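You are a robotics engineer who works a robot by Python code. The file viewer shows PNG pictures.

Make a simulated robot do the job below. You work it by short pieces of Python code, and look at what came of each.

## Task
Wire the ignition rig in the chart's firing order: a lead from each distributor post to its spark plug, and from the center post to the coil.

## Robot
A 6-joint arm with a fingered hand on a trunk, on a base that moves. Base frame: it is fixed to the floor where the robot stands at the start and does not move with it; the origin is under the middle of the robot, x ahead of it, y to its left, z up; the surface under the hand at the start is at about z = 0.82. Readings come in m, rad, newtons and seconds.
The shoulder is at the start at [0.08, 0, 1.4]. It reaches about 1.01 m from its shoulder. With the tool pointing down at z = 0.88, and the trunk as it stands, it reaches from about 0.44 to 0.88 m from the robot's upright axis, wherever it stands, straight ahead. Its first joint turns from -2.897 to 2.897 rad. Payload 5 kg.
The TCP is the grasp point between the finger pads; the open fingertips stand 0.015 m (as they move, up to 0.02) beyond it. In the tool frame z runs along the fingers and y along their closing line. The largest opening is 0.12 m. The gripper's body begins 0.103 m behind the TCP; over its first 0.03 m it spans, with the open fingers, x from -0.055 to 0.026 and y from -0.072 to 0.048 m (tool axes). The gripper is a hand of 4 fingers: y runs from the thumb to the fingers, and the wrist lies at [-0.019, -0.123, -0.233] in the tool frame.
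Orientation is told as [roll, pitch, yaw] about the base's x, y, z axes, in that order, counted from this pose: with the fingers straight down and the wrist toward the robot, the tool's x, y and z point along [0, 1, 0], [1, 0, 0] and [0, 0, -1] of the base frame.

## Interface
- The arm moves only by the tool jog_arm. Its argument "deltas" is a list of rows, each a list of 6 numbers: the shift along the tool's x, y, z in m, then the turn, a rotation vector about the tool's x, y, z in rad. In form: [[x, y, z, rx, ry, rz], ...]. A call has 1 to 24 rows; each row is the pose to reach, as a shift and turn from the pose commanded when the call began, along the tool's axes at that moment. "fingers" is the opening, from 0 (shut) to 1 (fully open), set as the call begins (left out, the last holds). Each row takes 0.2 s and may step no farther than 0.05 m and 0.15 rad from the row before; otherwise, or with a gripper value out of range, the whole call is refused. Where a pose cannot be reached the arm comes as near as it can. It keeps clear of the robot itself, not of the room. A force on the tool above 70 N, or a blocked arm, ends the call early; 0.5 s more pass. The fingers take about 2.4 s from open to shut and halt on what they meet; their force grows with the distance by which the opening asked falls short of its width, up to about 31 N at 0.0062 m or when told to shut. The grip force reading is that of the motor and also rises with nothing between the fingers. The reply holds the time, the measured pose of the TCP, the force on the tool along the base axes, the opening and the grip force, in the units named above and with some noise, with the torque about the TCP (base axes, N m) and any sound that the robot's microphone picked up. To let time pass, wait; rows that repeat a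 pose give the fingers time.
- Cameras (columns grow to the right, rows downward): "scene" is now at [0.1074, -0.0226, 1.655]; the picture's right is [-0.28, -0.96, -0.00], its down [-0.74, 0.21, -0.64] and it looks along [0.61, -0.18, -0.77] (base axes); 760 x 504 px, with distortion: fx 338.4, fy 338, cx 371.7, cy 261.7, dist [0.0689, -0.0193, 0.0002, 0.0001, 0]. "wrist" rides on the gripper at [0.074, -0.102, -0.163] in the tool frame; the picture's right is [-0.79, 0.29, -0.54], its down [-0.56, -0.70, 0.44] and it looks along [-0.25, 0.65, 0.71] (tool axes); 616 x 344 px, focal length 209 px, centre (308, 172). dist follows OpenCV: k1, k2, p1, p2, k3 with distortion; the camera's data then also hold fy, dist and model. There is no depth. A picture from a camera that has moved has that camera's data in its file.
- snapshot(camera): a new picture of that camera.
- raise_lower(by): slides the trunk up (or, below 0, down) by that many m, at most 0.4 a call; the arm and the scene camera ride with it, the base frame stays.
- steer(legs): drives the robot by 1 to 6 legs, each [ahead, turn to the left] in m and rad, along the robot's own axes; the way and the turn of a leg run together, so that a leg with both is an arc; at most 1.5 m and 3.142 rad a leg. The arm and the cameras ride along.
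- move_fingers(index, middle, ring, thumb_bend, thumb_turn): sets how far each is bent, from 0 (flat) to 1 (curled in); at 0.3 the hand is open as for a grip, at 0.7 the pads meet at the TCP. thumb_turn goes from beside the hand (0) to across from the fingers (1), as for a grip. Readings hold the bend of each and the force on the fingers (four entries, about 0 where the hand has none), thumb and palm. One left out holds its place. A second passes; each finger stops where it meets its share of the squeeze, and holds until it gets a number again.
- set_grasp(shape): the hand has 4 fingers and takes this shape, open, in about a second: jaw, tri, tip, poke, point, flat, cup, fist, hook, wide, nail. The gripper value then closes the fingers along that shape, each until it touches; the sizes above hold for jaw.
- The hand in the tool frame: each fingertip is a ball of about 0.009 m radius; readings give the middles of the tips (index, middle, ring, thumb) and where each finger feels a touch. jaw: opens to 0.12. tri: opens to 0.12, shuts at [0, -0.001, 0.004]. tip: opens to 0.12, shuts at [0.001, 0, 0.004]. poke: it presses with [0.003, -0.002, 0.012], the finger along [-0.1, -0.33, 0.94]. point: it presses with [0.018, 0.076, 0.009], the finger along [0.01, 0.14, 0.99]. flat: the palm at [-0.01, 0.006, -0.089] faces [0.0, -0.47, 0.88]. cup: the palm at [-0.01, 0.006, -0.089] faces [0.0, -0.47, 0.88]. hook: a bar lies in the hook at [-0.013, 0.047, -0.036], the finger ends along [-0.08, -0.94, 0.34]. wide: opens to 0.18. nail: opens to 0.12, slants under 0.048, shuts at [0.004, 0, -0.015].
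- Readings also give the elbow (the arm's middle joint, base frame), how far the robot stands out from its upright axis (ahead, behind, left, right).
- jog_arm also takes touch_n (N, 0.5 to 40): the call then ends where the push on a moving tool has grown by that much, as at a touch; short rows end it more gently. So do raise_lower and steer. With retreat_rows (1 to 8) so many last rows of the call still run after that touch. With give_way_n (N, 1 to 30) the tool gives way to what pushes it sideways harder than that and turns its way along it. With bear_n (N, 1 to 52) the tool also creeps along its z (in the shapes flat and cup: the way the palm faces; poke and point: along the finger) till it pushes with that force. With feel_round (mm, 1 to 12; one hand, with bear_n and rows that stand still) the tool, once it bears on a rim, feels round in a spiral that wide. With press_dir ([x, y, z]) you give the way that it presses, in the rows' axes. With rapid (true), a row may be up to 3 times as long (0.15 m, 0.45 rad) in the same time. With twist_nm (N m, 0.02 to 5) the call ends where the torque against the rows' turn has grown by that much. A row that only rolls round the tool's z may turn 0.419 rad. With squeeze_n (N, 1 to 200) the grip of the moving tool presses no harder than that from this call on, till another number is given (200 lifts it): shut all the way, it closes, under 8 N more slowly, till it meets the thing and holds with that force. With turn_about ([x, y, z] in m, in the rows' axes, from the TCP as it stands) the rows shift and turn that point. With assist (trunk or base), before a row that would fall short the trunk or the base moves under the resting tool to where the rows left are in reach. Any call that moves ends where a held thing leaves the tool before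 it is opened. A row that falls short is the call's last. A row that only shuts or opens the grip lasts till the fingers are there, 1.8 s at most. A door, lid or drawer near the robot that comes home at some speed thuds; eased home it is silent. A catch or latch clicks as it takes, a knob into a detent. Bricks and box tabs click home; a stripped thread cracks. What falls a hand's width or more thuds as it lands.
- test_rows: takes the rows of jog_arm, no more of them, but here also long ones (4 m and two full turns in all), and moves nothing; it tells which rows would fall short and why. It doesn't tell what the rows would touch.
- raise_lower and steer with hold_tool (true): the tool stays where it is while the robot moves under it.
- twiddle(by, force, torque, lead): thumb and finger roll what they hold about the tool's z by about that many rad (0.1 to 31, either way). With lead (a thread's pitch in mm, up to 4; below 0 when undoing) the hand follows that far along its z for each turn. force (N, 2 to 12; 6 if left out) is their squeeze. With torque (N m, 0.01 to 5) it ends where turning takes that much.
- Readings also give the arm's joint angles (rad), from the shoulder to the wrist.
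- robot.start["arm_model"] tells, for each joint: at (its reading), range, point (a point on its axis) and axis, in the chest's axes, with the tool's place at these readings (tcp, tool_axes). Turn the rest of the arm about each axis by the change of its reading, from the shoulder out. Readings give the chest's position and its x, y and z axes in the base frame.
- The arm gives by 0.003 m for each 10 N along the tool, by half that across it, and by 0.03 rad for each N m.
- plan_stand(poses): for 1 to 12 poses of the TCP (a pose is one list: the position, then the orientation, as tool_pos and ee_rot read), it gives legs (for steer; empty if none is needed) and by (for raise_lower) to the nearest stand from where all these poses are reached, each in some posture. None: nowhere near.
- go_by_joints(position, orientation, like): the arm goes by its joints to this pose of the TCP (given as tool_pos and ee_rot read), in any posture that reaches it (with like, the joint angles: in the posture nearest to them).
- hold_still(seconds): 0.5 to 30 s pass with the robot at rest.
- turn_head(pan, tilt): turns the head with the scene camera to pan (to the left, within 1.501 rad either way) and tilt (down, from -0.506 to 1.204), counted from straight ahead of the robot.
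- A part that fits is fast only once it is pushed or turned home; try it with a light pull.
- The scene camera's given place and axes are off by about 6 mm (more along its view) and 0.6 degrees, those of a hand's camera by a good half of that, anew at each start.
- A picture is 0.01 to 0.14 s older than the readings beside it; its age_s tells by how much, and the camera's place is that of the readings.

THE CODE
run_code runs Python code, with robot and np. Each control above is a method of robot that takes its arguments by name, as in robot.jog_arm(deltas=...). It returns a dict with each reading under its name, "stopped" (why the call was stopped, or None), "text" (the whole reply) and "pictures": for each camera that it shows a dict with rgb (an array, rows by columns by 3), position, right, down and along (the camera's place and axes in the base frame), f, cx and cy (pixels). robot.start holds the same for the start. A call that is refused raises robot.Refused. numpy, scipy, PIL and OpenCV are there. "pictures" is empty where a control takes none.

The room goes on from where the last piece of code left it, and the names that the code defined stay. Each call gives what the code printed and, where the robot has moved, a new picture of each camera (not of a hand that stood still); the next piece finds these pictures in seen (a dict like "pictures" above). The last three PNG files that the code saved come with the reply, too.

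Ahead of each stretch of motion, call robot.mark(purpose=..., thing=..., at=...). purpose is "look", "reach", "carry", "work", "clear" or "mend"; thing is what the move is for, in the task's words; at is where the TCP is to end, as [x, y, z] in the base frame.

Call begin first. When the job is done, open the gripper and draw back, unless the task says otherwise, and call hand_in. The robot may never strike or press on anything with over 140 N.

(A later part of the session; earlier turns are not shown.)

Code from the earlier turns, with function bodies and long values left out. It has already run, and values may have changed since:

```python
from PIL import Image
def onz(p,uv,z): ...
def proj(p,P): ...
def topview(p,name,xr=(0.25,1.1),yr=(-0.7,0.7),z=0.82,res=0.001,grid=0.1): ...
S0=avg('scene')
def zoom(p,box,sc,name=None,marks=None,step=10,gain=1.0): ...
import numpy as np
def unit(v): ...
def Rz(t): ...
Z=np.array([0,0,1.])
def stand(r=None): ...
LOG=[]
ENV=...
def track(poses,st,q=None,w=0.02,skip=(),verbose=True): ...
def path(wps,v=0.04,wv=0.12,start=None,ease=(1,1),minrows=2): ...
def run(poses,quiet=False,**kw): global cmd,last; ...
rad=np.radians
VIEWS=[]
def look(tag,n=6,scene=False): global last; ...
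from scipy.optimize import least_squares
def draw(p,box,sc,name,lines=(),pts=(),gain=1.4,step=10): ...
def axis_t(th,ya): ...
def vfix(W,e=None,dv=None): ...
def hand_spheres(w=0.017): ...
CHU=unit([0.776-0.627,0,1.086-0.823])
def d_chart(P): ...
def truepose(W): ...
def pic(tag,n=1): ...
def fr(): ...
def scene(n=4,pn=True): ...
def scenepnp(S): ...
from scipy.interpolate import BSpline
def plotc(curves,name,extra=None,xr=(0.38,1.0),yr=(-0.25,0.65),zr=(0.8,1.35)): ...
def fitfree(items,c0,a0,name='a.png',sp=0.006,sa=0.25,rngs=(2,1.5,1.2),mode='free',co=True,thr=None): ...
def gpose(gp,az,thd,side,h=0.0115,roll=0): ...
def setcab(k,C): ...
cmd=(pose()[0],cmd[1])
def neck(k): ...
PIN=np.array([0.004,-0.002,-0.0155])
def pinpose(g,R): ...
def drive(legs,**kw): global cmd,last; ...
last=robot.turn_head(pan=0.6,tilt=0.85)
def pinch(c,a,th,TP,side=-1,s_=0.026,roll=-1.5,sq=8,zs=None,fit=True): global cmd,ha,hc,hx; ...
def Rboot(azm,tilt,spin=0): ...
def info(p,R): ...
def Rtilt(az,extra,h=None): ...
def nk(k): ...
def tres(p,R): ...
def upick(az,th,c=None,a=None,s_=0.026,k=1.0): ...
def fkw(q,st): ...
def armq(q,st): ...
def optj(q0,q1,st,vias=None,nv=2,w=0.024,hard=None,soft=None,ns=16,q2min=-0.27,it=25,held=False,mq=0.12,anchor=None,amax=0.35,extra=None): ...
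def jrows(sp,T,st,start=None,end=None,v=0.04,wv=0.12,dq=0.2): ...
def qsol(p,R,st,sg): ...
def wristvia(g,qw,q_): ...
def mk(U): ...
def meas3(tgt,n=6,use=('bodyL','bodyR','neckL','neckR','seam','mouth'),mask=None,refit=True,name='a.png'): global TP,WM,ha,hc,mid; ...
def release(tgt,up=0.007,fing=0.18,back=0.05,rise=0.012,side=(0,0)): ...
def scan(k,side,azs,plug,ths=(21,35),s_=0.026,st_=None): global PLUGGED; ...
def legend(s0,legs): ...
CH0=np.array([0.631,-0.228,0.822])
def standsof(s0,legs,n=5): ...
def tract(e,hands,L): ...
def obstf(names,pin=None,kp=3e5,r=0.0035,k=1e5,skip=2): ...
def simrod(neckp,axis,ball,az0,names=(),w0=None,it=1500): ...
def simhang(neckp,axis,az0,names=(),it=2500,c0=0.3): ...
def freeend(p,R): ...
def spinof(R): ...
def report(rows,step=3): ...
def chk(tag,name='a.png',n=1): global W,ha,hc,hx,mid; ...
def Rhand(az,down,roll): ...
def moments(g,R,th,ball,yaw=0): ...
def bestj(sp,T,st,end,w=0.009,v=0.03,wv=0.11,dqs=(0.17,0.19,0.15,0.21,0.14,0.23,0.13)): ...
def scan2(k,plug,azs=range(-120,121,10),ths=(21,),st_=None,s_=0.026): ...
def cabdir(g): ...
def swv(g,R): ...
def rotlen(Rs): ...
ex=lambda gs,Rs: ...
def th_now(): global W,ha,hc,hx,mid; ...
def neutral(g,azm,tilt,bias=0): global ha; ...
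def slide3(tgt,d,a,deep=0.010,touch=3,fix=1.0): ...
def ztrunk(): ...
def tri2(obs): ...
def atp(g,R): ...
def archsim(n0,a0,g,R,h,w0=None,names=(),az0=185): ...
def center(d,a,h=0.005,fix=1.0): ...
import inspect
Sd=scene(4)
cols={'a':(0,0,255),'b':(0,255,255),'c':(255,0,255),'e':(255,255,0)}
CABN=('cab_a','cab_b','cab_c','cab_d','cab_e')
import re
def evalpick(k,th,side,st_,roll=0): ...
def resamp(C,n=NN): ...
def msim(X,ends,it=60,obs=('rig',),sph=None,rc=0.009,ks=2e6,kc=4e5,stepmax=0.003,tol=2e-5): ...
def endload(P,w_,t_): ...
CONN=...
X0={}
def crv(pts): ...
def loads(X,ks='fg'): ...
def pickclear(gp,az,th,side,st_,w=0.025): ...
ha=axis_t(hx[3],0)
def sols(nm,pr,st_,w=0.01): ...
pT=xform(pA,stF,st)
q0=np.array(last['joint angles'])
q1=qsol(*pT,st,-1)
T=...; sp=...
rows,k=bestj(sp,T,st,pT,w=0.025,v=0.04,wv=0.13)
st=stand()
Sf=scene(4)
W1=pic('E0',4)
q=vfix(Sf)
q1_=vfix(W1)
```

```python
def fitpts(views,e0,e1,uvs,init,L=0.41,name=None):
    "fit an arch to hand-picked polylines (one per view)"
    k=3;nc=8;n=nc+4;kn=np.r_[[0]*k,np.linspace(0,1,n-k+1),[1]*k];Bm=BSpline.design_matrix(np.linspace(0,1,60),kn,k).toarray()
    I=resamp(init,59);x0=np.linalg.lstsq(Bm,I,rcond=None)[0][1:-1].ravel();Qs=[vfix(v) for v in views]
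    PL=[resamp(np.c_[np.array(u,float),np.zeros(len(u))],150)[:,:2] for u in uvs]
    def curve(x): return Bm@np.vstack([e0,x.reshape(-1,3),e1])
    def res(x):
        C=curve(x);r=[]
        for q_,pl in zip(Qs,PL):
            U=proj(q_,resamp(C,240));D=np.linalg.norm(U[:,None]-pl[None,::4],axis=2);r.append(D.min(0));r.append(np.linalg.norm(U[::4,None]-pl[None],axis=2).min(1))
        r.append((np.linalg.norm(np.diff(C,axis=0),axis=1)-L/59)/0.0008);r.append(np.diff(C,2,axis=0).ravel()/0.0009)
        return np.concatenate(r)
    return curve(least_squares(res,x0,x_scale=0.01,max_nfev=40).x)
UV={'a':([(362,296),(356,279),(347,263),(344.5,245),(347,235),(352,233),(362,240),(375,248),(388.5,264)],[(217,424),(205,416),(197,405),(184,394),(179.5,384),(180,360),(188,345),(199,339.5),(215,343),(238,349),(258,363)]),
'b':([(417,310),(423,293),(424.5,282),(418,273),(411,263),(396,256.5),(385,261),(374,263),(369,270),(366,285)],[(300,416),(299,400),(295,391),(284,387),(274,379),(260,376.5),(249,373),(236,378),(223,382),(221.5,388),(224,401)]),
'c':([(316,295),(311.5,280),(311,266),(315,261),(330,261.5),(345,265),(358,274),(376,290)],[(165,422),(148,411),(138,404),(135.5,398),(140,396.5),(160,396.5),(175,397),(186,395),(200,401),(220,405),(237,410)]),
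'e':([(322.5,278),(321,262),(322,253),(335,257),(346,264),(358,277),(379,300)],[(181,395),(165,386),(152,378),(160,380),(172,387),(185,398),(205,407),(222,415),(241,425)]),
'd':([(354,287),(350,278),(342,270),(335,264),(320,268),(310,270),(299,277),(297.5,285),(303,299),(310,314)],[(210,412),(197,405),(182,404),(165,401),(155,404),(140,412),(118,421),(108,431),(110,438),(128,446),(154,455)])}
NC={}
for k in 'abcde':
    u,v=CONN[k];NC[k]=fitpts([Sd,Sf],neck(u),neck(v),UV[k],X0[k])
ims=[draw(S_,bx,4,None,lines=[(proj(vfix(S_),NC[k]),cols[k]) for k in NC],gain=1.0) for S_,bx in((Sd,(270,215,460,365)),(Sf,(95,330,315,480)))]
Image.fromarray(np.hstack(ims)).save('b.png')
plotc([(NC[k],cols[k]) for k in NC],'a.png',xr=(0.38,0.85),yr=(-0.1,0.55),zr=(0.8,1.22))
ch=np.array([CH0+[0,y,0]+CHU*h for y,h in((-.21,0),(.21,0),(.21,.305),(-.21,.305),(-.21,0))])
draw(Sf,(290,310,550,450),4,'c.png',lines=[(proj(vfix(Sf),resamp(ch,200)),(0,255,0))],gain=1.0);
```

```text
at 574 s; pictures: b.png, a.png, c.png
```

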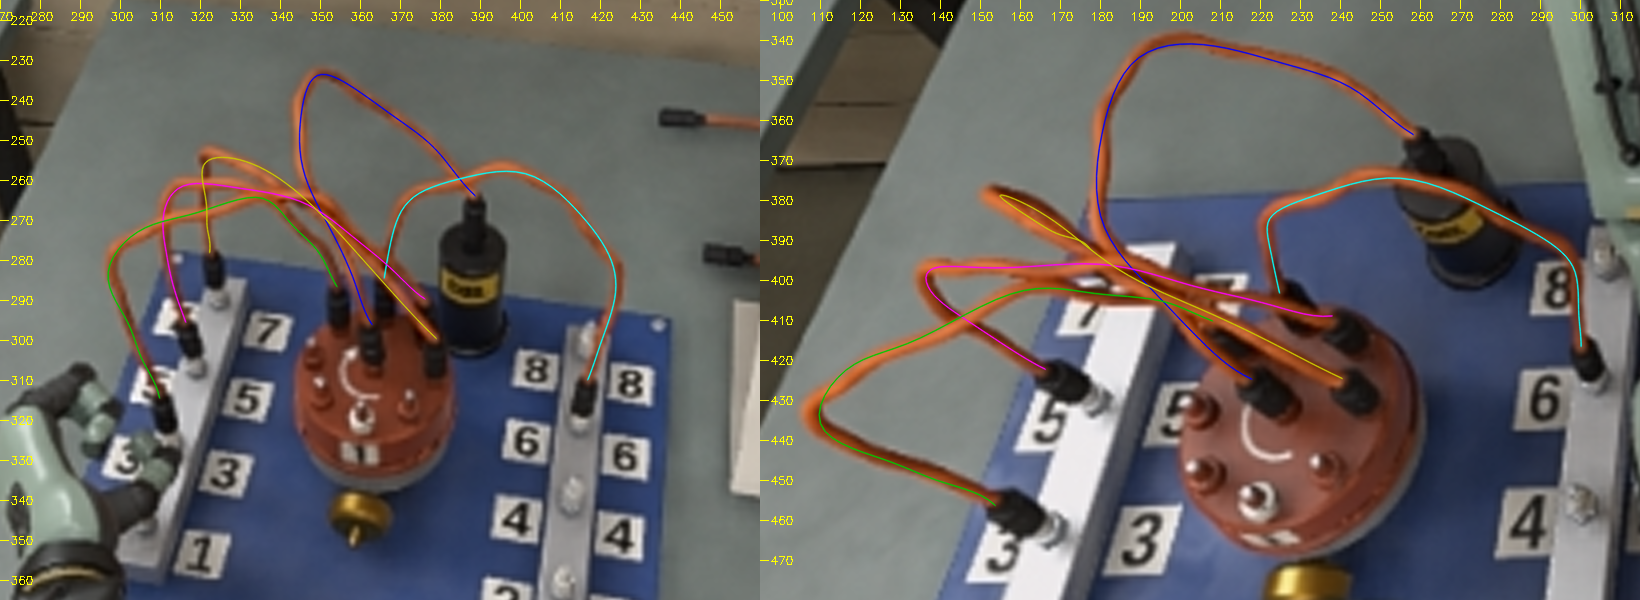

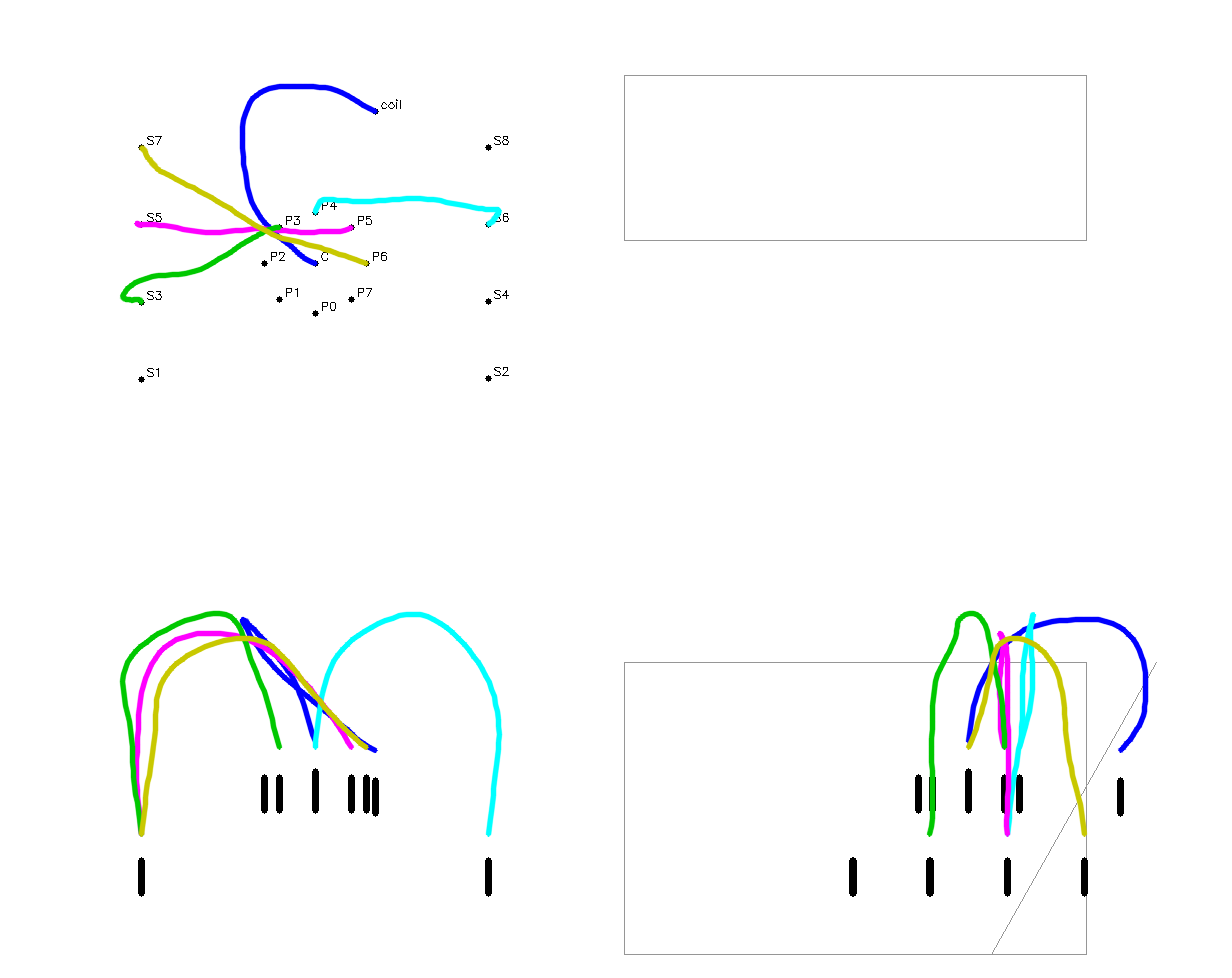

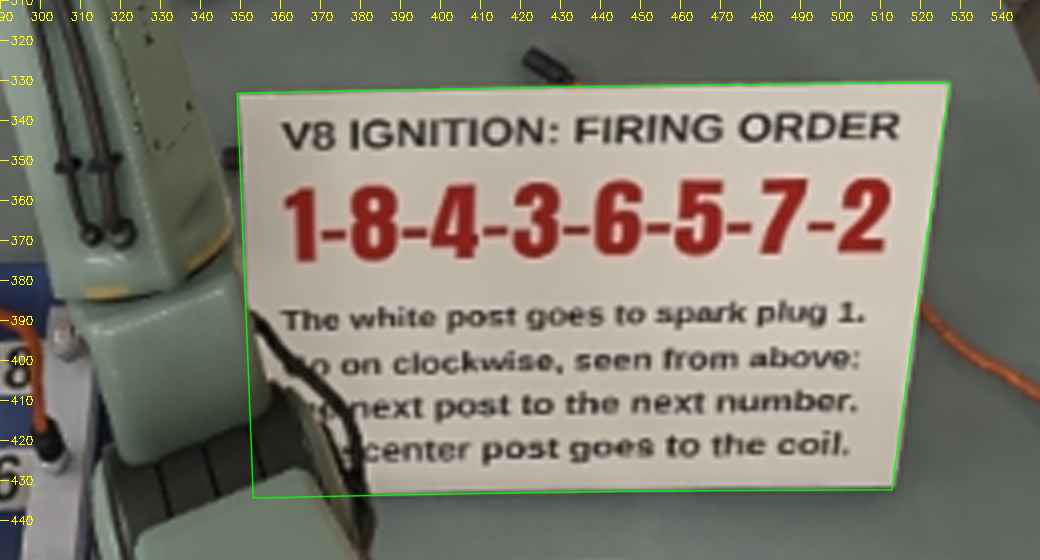

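```python
for k in NC: setcab(k,NC[k])
c,a=fitfree([W1],np.array([0.8655,0.0095,0.829]),unit([-0.02,1,0]),mode='flat',co=False,rngs=(3,2,1.5,1.2),name=None)
azE=np.arctan2(a[1],a[0])
for th in(-24,-26,-28): sols('pick %d'%th,gpose(c-a*0.026,azE,th,-1,h=0.0105),st,0.025)
pH=gpose(c-a*0.026,azE,-26,-1,h=0.0105+0.022,roll=rad(-1.5))
rows=path([gpose(c-a*0.026+[0.012,0.008,0],azE,-27,-1,h=0.2),gpose(c-a*0.026+[0.004,0.002,0],azE,-27,-1,h=0.09),pH],v=0.035);k=track(rows,st,w=0.025)
p_,R_,A_=armq(np.array(last['joint angles']),st);S_,N_=hand_spheres(0.025);A_=np.r_[A_,np.c_[p_+S_[:,:3]@R_.T,S_[:,3]][[i for i,n in enumerate(N_) if n in('wrist','cam')]]]
q=vfix(Sf);t=np.linspace(0,2*np.pi,30);L_=[]
for s_ in A_:
    d_=unit(s_[:3]-q['position']);u=unit(np.cross(d_,Z));v=np.cross(d_,u);L_.append((proj(q,s_[:3]+s_[3]*(np.outer(np.cos(t),u)+np.outer(np.sin(t),v))),(0,255,0)))
draw(Sf,(230,200,420,470),4,'a.png',lines=L_,gain=1.1);
```

```text
boot mouth [0.8668 0.0092 0.829 ] axis [-0.0159  0.9999  0.    ] az 90.9 el 0.0 sd [0.1 0.1 6. ] [ 0.4 14.3] n [57] rms 0.08
pick -24 [([-0.97, 0.16, 1.17, -0.7, -0.89, 0.51], 0.43), ([-0.97, 0.16, 1.17, 2.45, 0.89, -2.63], 0.37)] [(-0.0031, 'foot', 'thumb'), (0.0091, 'chart', 'wrist'), (0.0203, 'cab_b', 'fore')]
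pick -26 [([-0.98, 0.17, 1.15, -0.74, -0.91, 0.53], 0.44), ([-0.98, 0.17, 1.15, 2.4, 0.91, -2.61], 0.39)] [(-0.0031, 'foot', 'thumb'), (0.0148, 'cab_b', 'fore'), (0.0157, 'chart', 'wrist')]
pick -28 [([-1.0, 0.18, 1.13, -0.78, -0.93, 0.55], 0.45), ([-1.0, 0.18, 1.13, 2.36, 0.93, -2.59], 0.41)] [(-0.003, 'foot', 'thumb'), (0.0096, 'cab_b', 'fore'), (0.0222, 'chart', 'wrist')]
rows 13 joint margin 0.36 (2, 5) max dq 0.10 end q [-0.99  0.14  0.    1.25 -0.73 -0.95  0.5 ] 
 clear [(0.0135, 'chart', 'wrist', 11), (0.0147, 'cab_b', 'fore', 12), (0.0161, 'foot', 'thumb', 12), (0.0252, 'table', 'thumb', 12), (0.0413, 'rig', 'cam', 12), (0.0518, 'board', 'thumb', 12)]
at 574 s; pictures: a.png
```

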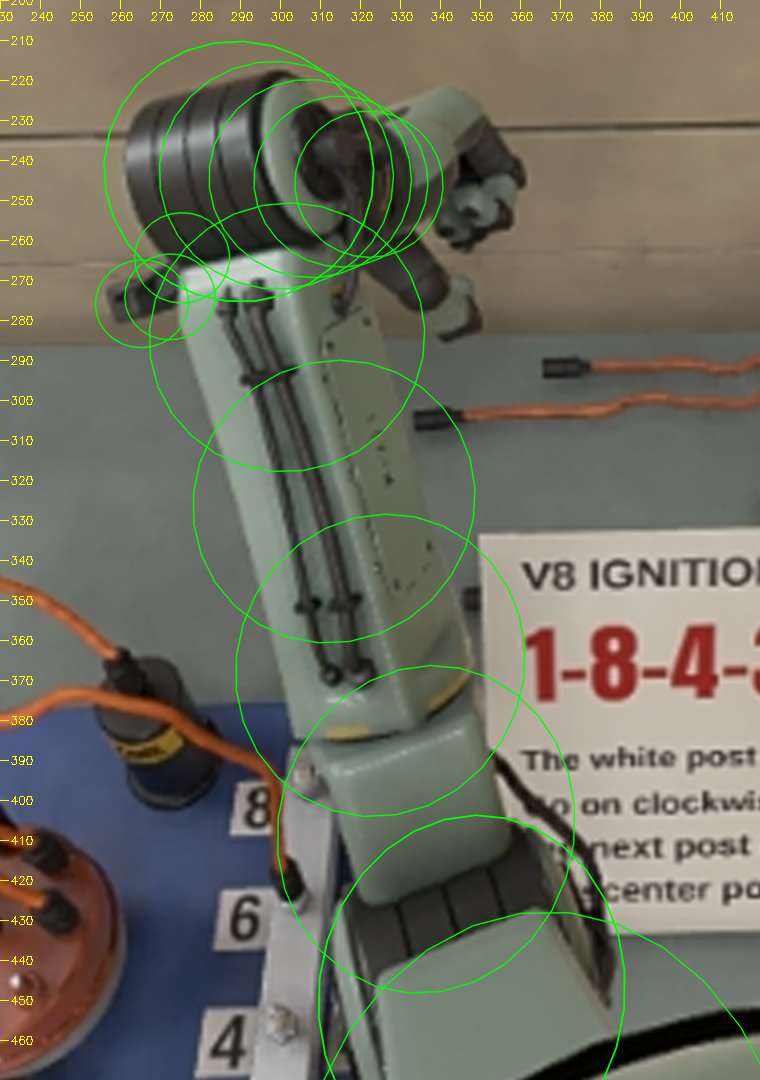

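```python
pH=gpose(c-a*0.026,azE,-25,-1,h=0.0105+0.022,roll=rad(-1.5))
rows=path([gpose(c-a*0.026+[0.012,0.008,0],azE,-26,-1,h=0.2),gpose(c-a*0.026+[0.004,0.002,0],azE,-26,-1,h=0.09),pH],v=0.035)
robot.mark(purpose="reach",thing="boot of the lead for plug 4",at=list(map(float,pH[0])))
r=run(rows)
W=pic('hovE',3);TP=truepose(W);c,a=fitfree([W],c,a,mode='flat',co=False,rngs=(3,2,1.5,1.2));print('true-cmd',np.round((TP[0]-cmd[0])*1000,1))
```

```text
t 576.8 stop None pos [ 0.8671 -0.0264  0.8412] err [-1.1  0.1  2.1] [-0.001  0.005  0.003] F [-0.3, 0.1, 0.0] w 0.0252 gf 0.1
   {"joints allow a turn about the tool's z of": [1.047, -1.92]}
boot mouth [0.8666 0.0103 0.829 ] axis [-0.0161  0.9999  0.    ] az 90.9 el 0.0 sd [0.1 0.1 6. ] [ 0.4 14.3] n [44] rms 0.10
true-cmd [-1.1  2.1  2.9]
at 577 s; pictures: scene, wrist, a.png
```

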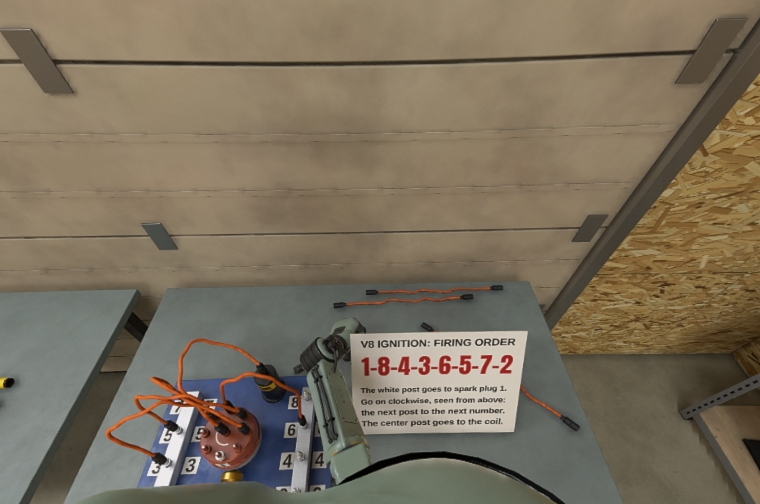

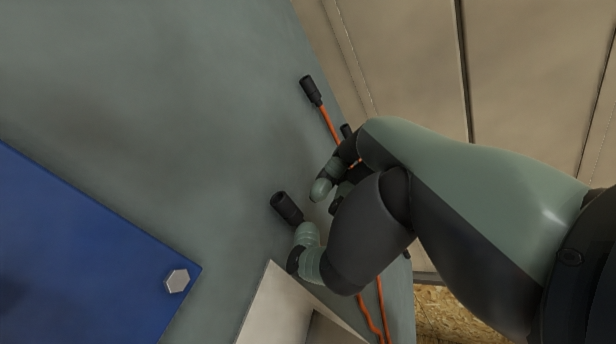

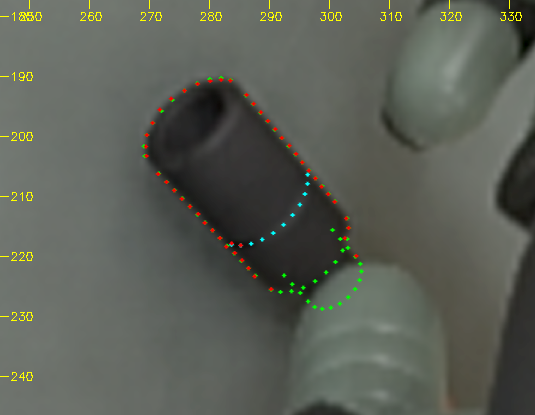

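```python
robot.mark(purpose="reach",thing="boot of the lead for plug 4",at=[0.867,-0.027,0.82])
W=pinch(c,a,-25,TP,fit=False)
hx=np.array([0.009,-0.002,-0.016,rad(-25),0]);chk('gripE')
```

```text
t 579.0 stop stopped in row 7: the force on the tool changed by as much as was asked; the commanded pose now lies on the row's line, as far along as the tool got pos [ 0.8687 -0.0275  0.8183] err [0. 0. 0.] [0. 0. 0.] F [0.5, -0.2, 0.7] w 0.0253 gf 0.1
   {'touch': [[0.008, 0.0167, -0.006], None, None, None], "joints allow a turn about the tool's z of": [0.873, -1.92], 'stopped in row 7': "the force on the tool changed by as much as was asked; the commanded pose now lies on the row's line, as far along as the tool got"}
[[ 0.89   -0.0176  0.8308]
 [ 0.8458 -0.0196  0.8323]]
t 581.2 stop None pos [ 0.8695 -0.0257  0.8174] err [ 0.8  1.8 -0.9] [ 0.    -0.002  0.   ] F [-0.6, -0.9, 2.9] w 0.013 gf 7.8
   {'mean force': [0.28, -0.81, 3.05], 'touch': [[0.0059, 0.0071, -0.0113], None, None, [0.002, -0.0098, -0.017]], "joints allow a turn about the tool's z of": [0.873, -1.745]}
  fingers [8.3, 0.1, 0.1, 0.1, 5.8, 0.0] [0.0047, 0.0144, -0.0158] [0.0036, -0.018, -0.0178] [[0.0059, 0.0071, -0.0113], None, None, [0.002, -0.0098, -0.017]]
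inhand pt [ 10.6  -2.3 -16.9] th -26.2 yaw -1.9 sd [0.25 0.43 0.6 ] [0.5 0.6] mouth [ 28.5  -3.  -25.8] n 42 0 rms 0.07
s 25.9 off [ 1.1 -1.6  2.4] theta -26.2 yaw -1.9
at 581 s; pictures: scene, wrist, a.png
```

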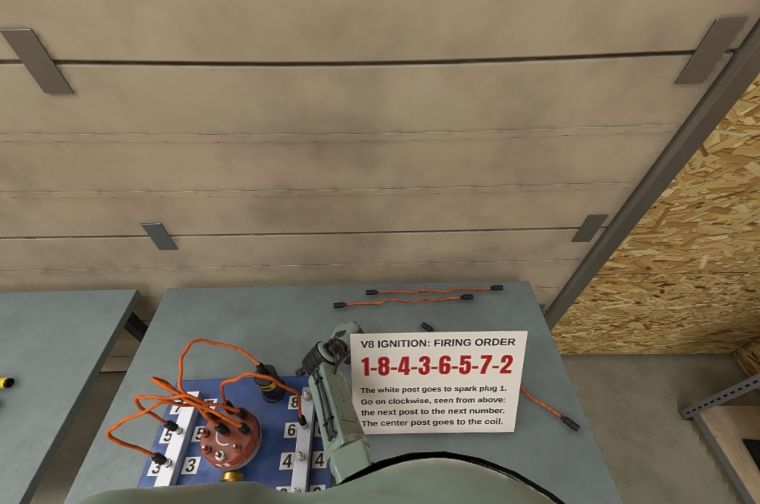

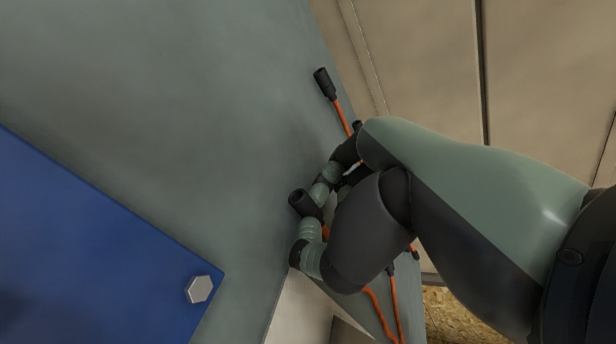

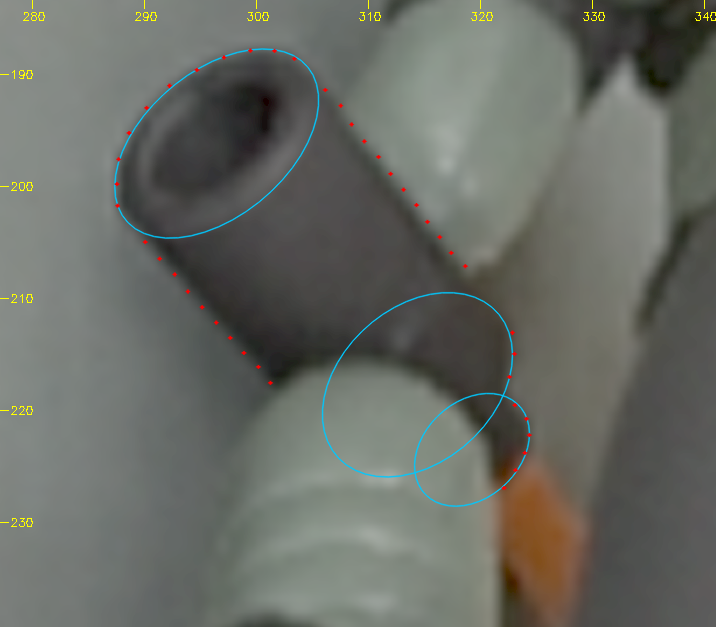

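```python
for t in LOG:
    m=re.search(r'^t: ([\d.]+)',t)
    if m and (412<float(m.group(1))<418): print(m.group(1),[l for l in t.split('\n') if l.startswith(('gripper_width','grasp_force','touch','fingertips'))])
def lowpose(g,azm,th,h): return gpose(np.array(g,float),rad(azm),th,-1,h=0.0105+h,roll=rad(-1.5))
wp=[lowpose((0.872,-0.012),90,-25,0.012),lowpose((0.92,0.015),84,-19,0.025),lowpose((0.955,0.06),80,-9,0.03),lowpose((0.965,0.13),78,8,0.022),lowpose((0.96,0.19),78,22,0.012),lowpose((0.96,0.20),78,25,0.0)]
for w_ in wp: sols('',w_,st)
rows=path(wp,v=0.02,wv=0.08);k=track(rows,st,w=0.012,skip=('table','foot'))
```

```text
413.8 ['gripper_width: 0.0122', 'grasp_force: 7.8', 'fingertips: [[0.0057, 0.013, -0.0144], [-0.011, -0.0026, -0.0688], [-0.0325, -0.0064, -0.0778], [0.0036, -0.0182, -0.0174]]', 'touch: [[0.0049, 0.0058, -0.0154], -, -, [0.0022, -0.0116, -0.015]]']
417.6 ['gripper_width: 0.0092', 'grasp_force: 16.1', 'fingertips: [[0.0059, 0.0133, -0.0143], [-0.0113, -0.0031, -0.0699], [-0.0333, -0.0059, -0.0779], [0.0021, -0.0168, -0.017]]', 'touch: [[0.0049, 0.0069, -0.0151], -, -, [0.0041, -0.0102, -0.0158]]']
 [([-0.99, 0.17, 1.19, -0.73, -0.93, 0.55], 0.44), ([-0.99, 0.17, 1.19, 2.41, 0.93, -2.6], 0.41)] [(0.0115, 'foot', 'thumb'), (0.0142, 'cab_b', 'fore'), (0.0184, 'chart', 'wrist')]
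 [([-0.99, 0.31, 1.04, -0.68, -0.94, 0.65], 0.58), ([-0.99, 0.31, 1.04, 2.46, 0.94, -2.49], 0.4)] [(0.0256, 'cab_b', 'fore'), (0.0258, 'chart', 'fore'), (0.0505, 'rig', 'cam')]
 [([-0.99, 0.42, 0.9, -0.59, -0.87, 0.77], 0.69), ([-0.99, 0.42, 0.9, 2.55, 0.87, -2.37], 0.31)] [(0.0312, 'cab_b', 'fore'), (0.032, 'chart', 'fore'), (0.0817, 'rig', 'cam')]
 [([-1.01, 0.46, 0.8, -0.43, -0.66, 0.9], 0.73), ([-1.01, 0.46, 0.8, 2.71, 0.66, -2.24], 0.15)] [(0.0227, 'cab_b', 'fore'), (0.0397, 'chart', 'fore'), (0.079, 'cab_a', 'cam')]
 [([-1.05, 0.48, 0.66, -0.31, -0.41, 0.99], 0.63), ([-1.05, 0.48, 0.66, 2.83, 0.41, -2.15], 0.03)] [(0.0058, 'cab_b', 'fore'), (0.0494, 'chart', 'fore'), (0.059, 'rig', 'wrist')]
 [([-1.05, 0.54, 0.49, -0.36, -0.27, 1.08], 0.46), ([-1.05, 0.54, 0.49, 2.79, 0.27, -2.06], 0.08)] [(0.0058, 'cab_b', 'fore'), (0.0498, 'chart', 'fore'), (0.0535, 'rig', 'wrist')]
rows 17 joint margin 0.46 (16, 3) max dq 0.10 end q [-1.05  0.54  0.    0.49 -0.36 -0.27  1.08] 
 clear [(0.0051, 'cab_b', 'fore', 15), (0.014, 'chart', 'wrist', 0), (0.034, 'rig', 'cam', 0), (0.0471, 'board', 'thumb', 0), (0.0593, 'cab_a', 'wrist', 16), (0.1296, 'cab_c', 'fore', 16)]
at 581 s; pictures: none, as the robot has not moved
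```

```python
wp=[lowpose((0.874,-0.012),90,-25,0.012),lowpose((0.92,0.012),84,-19,0.025),lowpose((0.96,0.062),79,-7,0.026)]
rows=path(wp,v=0.016,wv=0.07);k=track(rows,st,w=0.012,skip=('table','foot'))
robot.mark(purpose="carry",thing="lead for plug 4, out from behind the chart",at=list(map(float,rows[-1][0])))
r=run(rows,fingers=0,squeeze_n=8);fr();chk('dragE')
Sx=scene(2);scenepnp(Sx);draw(Sx,(290,280,600,450),4,'c.png',lines=[(proj(vfix(Sx),resamp(ch,200)),(0,255,0))],gain=1.0);
```

```text
rows 11 joint margin 0.48 (2, 1) max dq 0.05 end q [-0.98  0.44  0.    0.86 -0.58 -0.84  0.8 ] 
 clear [(0.0132, 'chart', 'wrist', 0), (0.0153, 'cab_b', 'fore', 1), (0.0328, 'rig', 'cam', 0), (0.0471, 'board', 'thumb', 0), (0.0737, 'cab_a', 'cam', 3), (0.1481, 'door', 'index', 10)]
t 583.8 stop None pos [0.961  0.0586 0.8423] err [1.  1.7 1.5] [ 0.001 -0.005  0.003] F [0.0, -0.7, -0.7] w 0.0115 gf 3.7
   {'touch': [[0.0055, 0.0067, -0.0153], None, None, [0.0027, -0.0101, -0.0163]], "joints allow a turn about the tool's z of": [0.524, -1.396]}
  fingers [2.9, 0.0, 0.0, 0.0, 3.1, 0.0] [0.0051, 0.0137, -0.0139] [0.0036, -0.018, -0.0178] [[0.0055, 0.0067, -0.0153], None, None, [0.0027, -0.0101, -0.0163]]
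inhand pt [ 10.2  -2.3 -15.4] th -22.9 yaw -0.9 sd [0.25 0.43 0.6 ] [0.6 0.6] mouth [ 28.6  -2.6 -23.2] n 44 0 rms 0.06
s 25.2 off [ 1.  -1.3  2.3] theta -22.9 yaw -0.9
at 584 s; pictures: scene, wrist, a.png, c.png
```

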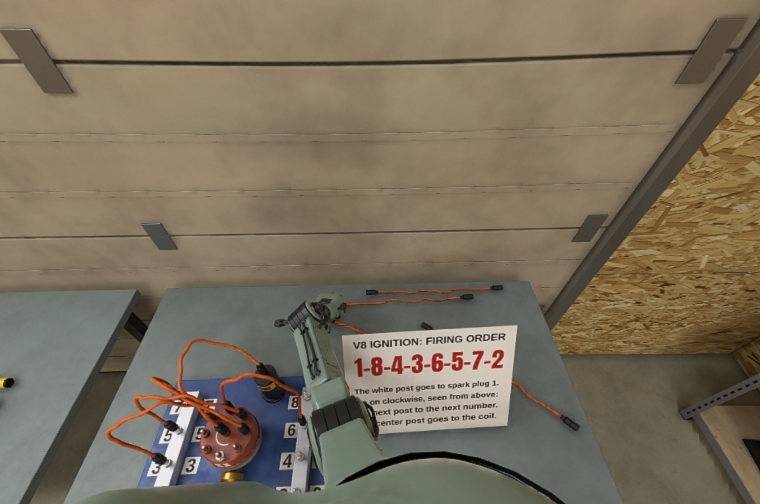

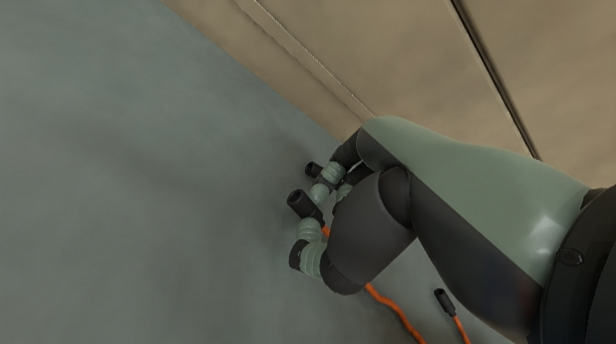

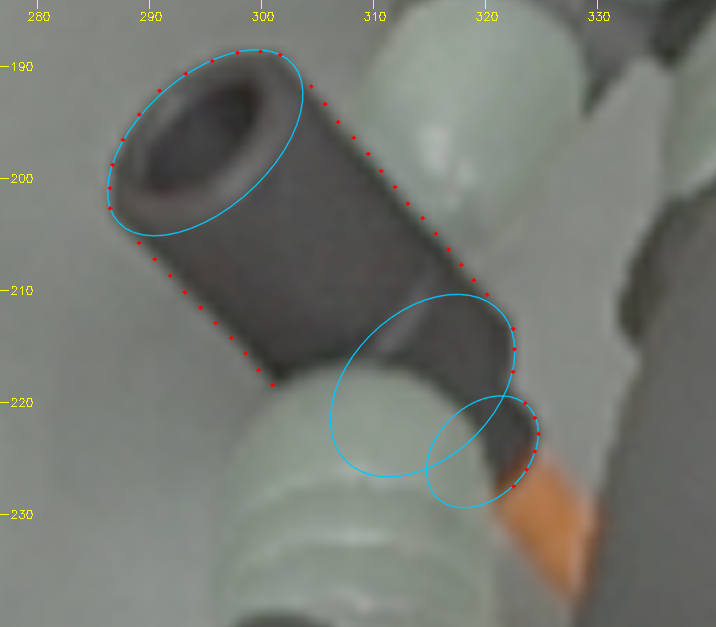

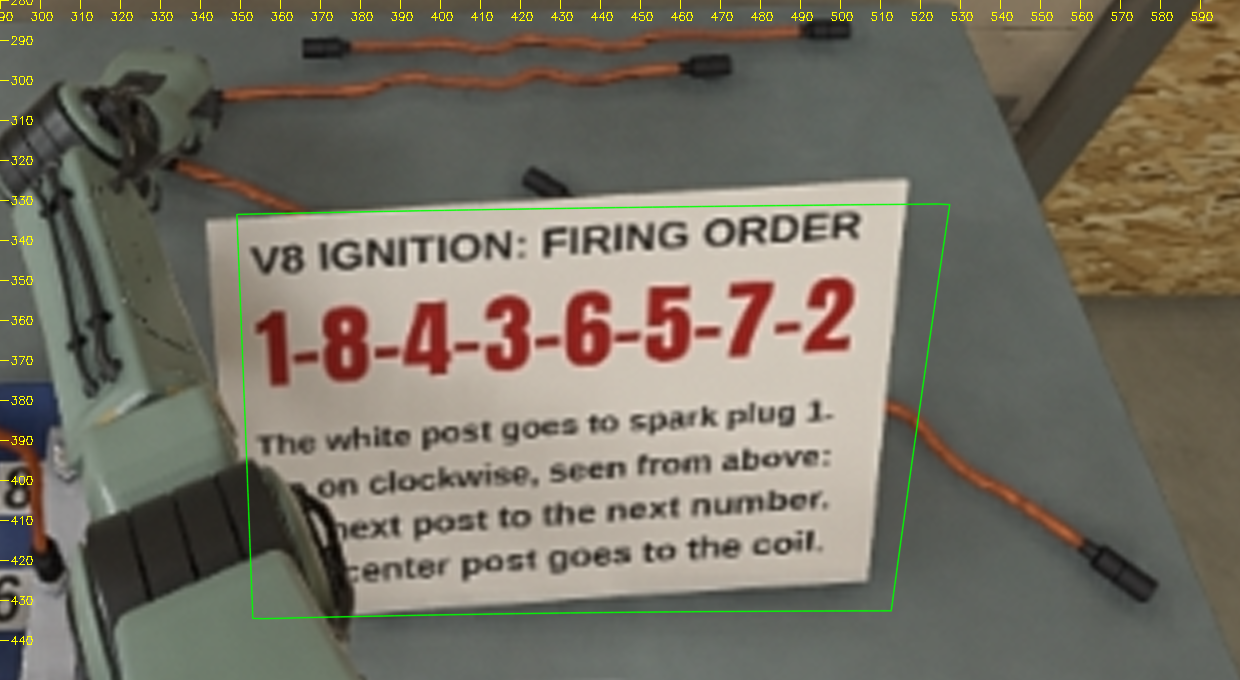

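```python
def chartfit(S_,obs):
    q_=vfix(S_);C0=np.array([CH0+[0,y,0]+CHU*h for y,h in((.21,.305),(-.21,.305),(-.21,0),(.21,0))]);ce=np.array([0.72,CH0[1],0])
    f=lambda x,P:(P-ce)@Rz(x[2]).T+ce+[x[0],x[1],0]
    o=least_squares(lambda x:np.concatenate([proj(q_,f(x,C0[i]))-uv for i,uv in obs.items()],axis=None),np.zeros(3));print('chart shift',np.round(o.x[:2]*1000,1),'turn %.1f'%np.degrees(o.x[2]),'res',np.round(o.fun,1));return o.x
CX=chartfit(Sx,{0:(341.5,335),1:(517,324.5),2:(506.5,425.5)})
chartfit(Sf,{0:(349.2,333.3),1:(527.3,330.6),2:(513,432.3)})
if 'chart0' not in globals(): chart0=d_chart;foot0=ENV['foot']
CE=np.array([0.72,CH0[1],0])
def tochart(P): return (P-CE-[CX[0],CX[1],0])@Rz(CX[2])+CE
def fromchart(P): return (np.array(P)-CE)@Rz(CX[2]).T+CE+[CX[0],CX[1],0]
ENV['chart']=lambda P:chart0(tochart(P));ENV['foot']=lambda P:foot0(tochart(P))
print('fin tip now',fromchart([0.812,-0.352,0.824]));sols('now',cmd,st)
W=pic('d1',3);topview(vfix(W),'b.png',xr=(0.6,1.15),yr=(-0.65,0.15),z=0.824,res=0.0007);
S0c=dict(S0);zoom(S0,(290,165,480,320),6,'c.png');
```

```text
chart shift [ 6.8 15.2] turn 2.8 res [-0.1  0.   0.1  0.  -0.  -0.1]
chart shift [-0.1 -0.1] turn 0.0 res [-0.   0.   0.1 -0.1 -0.1  0. ]
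fin tip now [ 0.8248 -0.3321  0.824 ]
now [([-0.98, 0.44, 0.86, -0.58, -0.84, 0.8], 0.71), ([-0.98, 0.44, 0.86, 2.56, 0.84, -2.34], 0.3)] [(0.0105, 'chart', 'fore'), (0.0345, 'cab_b', 'fore'), (0.0866, 'rig', 'cam')]
at 584 s; pictures: b.png, c.png
```

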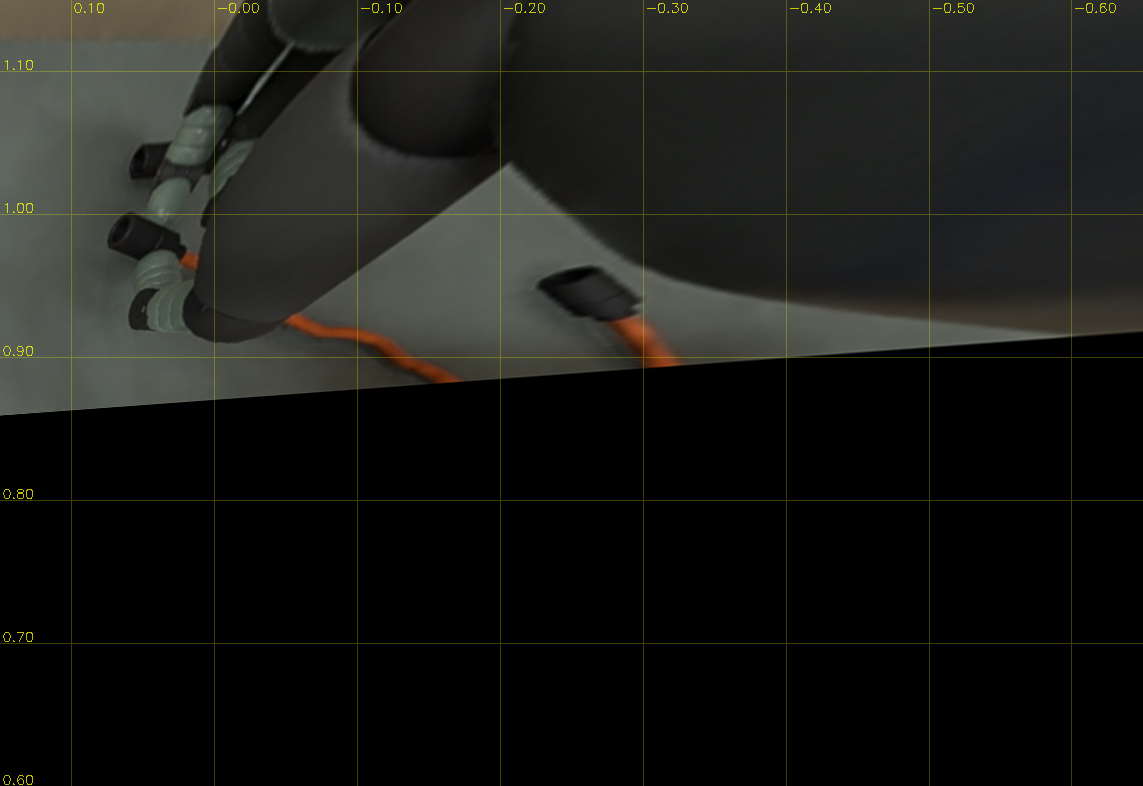

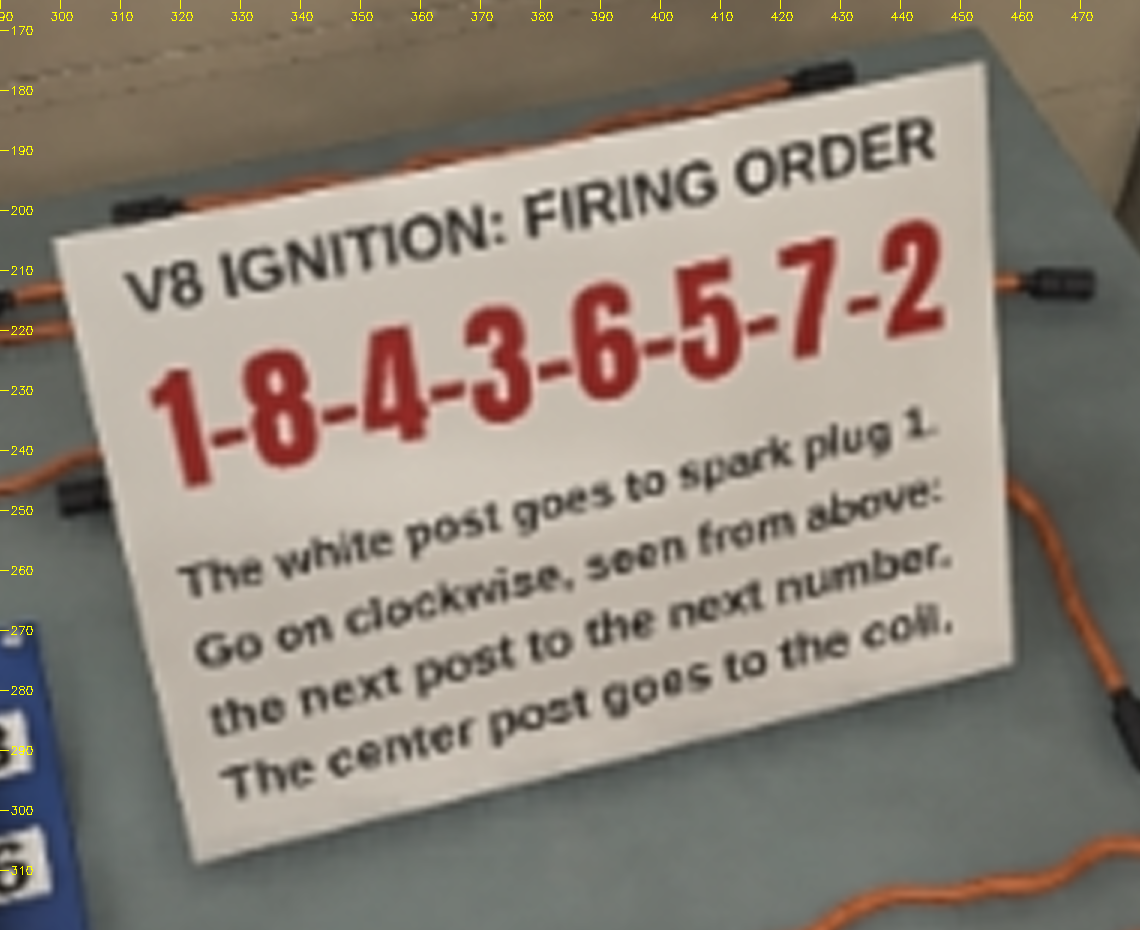

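```python
K=np.array([0.825,-0.335,0.83])
def bpose(g,azm,tilt,spin):
    global ha
    h0=ha;ha=axis_t(hx[3],0);R=Rboot(azm,tilt,spin);ha=h0;return pinpose(g,R)
print(info(*cmd),np.round(cmd[0]+cmd[1]@PIN,3),np.linalg.norm(cmd[0]+cmd[1]@PIN-K))
WP=[((0.975,0.035,0.92),77,106,3),((0.995,-0.03,1.02),75,106,15),((1.0,-0.13,1.11),75,108,33),((1.0,-0.22,1.19),75,112,52),((0.99,-0.25,1.31),75,115,78)]
wp=[bpose(*w_) for w_ in WP]
for w_,x in zip(wp,WP): print(np.round(np.linalg.norm(np.array(x[0])-K),3),info(*w_));sols('   ',w_,st)
rows=path(wp,v=0.035,wv=0.13);k=track(rows,st,w=0.01,skip=('table','foot'))
print(np.round([np.linalg.norm(p+R@PIN-K) for p,R in rows],3))
```

```text
boot azm 80 tilt 106 | fingers az -89 down 83 [0.959 0.063 0.856] 0.42077453579751667
0.409 boot azm 78 tilt 106 | fingers az -81 down 83
    [([-0.94, 0.4, 1.12, -0.52, -1.0, 0.68], 0.67), ([-0.94, 0.4, 1.12, 2.62, 1.0, -2.46], 0.24)] [(0.0188, 'chart', 'fore'), (0.0641, 'cab_b', 'fore'), (0.125, 'cab_a', 'cam')]
0.398 boot azm 76 tilt 106 | fingers az -43 down 74
    [([-0.87, 0.32, 1.44, -0.61, -1.07, 0.66], 0.59), ([-0.87, 0.32, 1.44, 2.54, 1.07, -2.49], 0.33)] [(0.0568, 'chart', 'fore'), (0.1029, 'cab_b', 'fore'), (0.1203, 'door', 'index')]
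0.389 boot azm 76 tilt 108 | fingers az -30 down 59
    [([-0.72, 0.21, 1.69, -0.7, -0.91, 0.69], 0.48), ([-0.72, 0.21, 1.69, 2.44, 0.91, -2.45], 0.42)] [(0.0838, 'chart', 'fore'), (0.1295, 'door', 'index'), (0.1525, 'cab_b', 'fore')]
0.416 boot azm 76 tilt 111 | fingers az -27 down 42
    [([-0.58, 0.17, 1.77, -0.88, -0.69, 0.93], 0.44), ([-0.58, 0.17, 1.77, 2.26, 0.69, -2.21], 0.44)] [(0.0976, 'chart', 'fore'), (0.1469, 'door', 'index'), (0.1922, 'cab_b', 'fore')]
0.515 boot azm 75 tilt 114 | fingers az -32 down 20
    [([-0.6, 0.21, 1.79, -1.48, -0.71, 1.55], 0.48), ([-0.6, 0.21, 1.79, 1.66, 0.71, -1.6], 0.48)] [(0.115, 'chart', 'fore'), (0.169, 'door', 'itip'), (0.1908, 'cab_b', 'fore')]
rows 19 joint margin 0.44 (13, 1) max dq 0.17 end q [-0.6   0.21  0.    1.79 -1.48 -0.71  1.55] 
 clear [(0.0099, 'chart', 'fore', 0), (0.0394, 'cab_b', 'fore', 0), (0.0961, 'rig', 'cam', 0), (0.0977, 'cab_a', 'cam', 0), (0.1204, 'door', 'index', 6), (0.1296, 'board', 'thumb', 0)]
[0.419 0.415 0.41  0.405 0.402 0.399 0.396 0.392 0.389 0.388 0.39  0.392 0.398 0.411 0.433 0.458 0.484 0.504 0.515]
at 584 s; pictures: none, as the robot has not moved
```

```python
WP=[((0.972,0.028,0.915),77,106,3),((0.99,-0.04,1.01),75,106,15),((1.0,-0.145,1.10),74,108,33),((1.005,-0.24,1.185),74,112,52),((0.995,-0.255,1.31),75,115,78)]
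wp=[bpose(*w_) for w_ in WP]
rows=path(wp,v=0.035,wv=0.13);k=track(rows,st,w=0.01,skip=('table','foot'))
robot.mark(purpose="mend",thing="lead for plug 4, lifted off the chart's strut",at=list(map(float,rows[-1][0])))
r=run(rows,fingers=0,squeeze_n=17);fr();chk('upE')
Sx=scene(2);scenepnp(Sx);draw(Sx,(290,130,600,450),3,'c.png',lines=[(proj(vfix(Sx),resamp(fromchart(ch),200)),(0,255,0))],gain=1.0);
```

```text
rows 19 joint margin 0.46 (13, 1) max dq 0.17 end q [-0.59  0.22  0.    1.78 -1.48 -0.7   1.55] 
 clear [(0.0082, 'chart', 'fore', 1), (0.0398, 'cab_b', 'fore', 0), (0.0959, 'rig', 'cam', 0), (0.0981, 'cab_a', 'cam', 0), (0.125, 'door', 'index', 6), (0.129, 'board', 'thumb', 0)]
t 588.3 stop None pos [ 1.0039 -0.2653  1.3061] err [-1.3  1.3  0.8] [-0.004 -0.005 -0.001] F [-1.1, 0.7, -0.8] w 0.0103 gf 6.7
   {'touch': [[0.0051, 0.0064, -0.0155], None, None, [0.0019, -0.0104, -0.015]], "joints allow a turn about the tool's z of": [2.269, -0.524]}
  fingers [6.9, 0.1, 0.0, 0.0, 7.9, 0.0] [0.0046, 0.013, -0.0157] [0.0027, -0.0178, -0.0165] [[0.0051, 0.0064, -0.0155], None, None, [0.0019, -0.0104, -0.015]]
inhand pt [ 10.3  -1.8 -14.9] th -28.0 yaw -0.2 sd [0.27 0.44 0.62] [0.7 0.9] mouth [ 28.   -1.9 -24.3] n 41 0 rms 0.13
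s 25.2 off [ 1.9 -0.5  3.7] theta -28.0 yaw -0.2
at 589 s; pictures: scene, wrist, a.png, c.png
```

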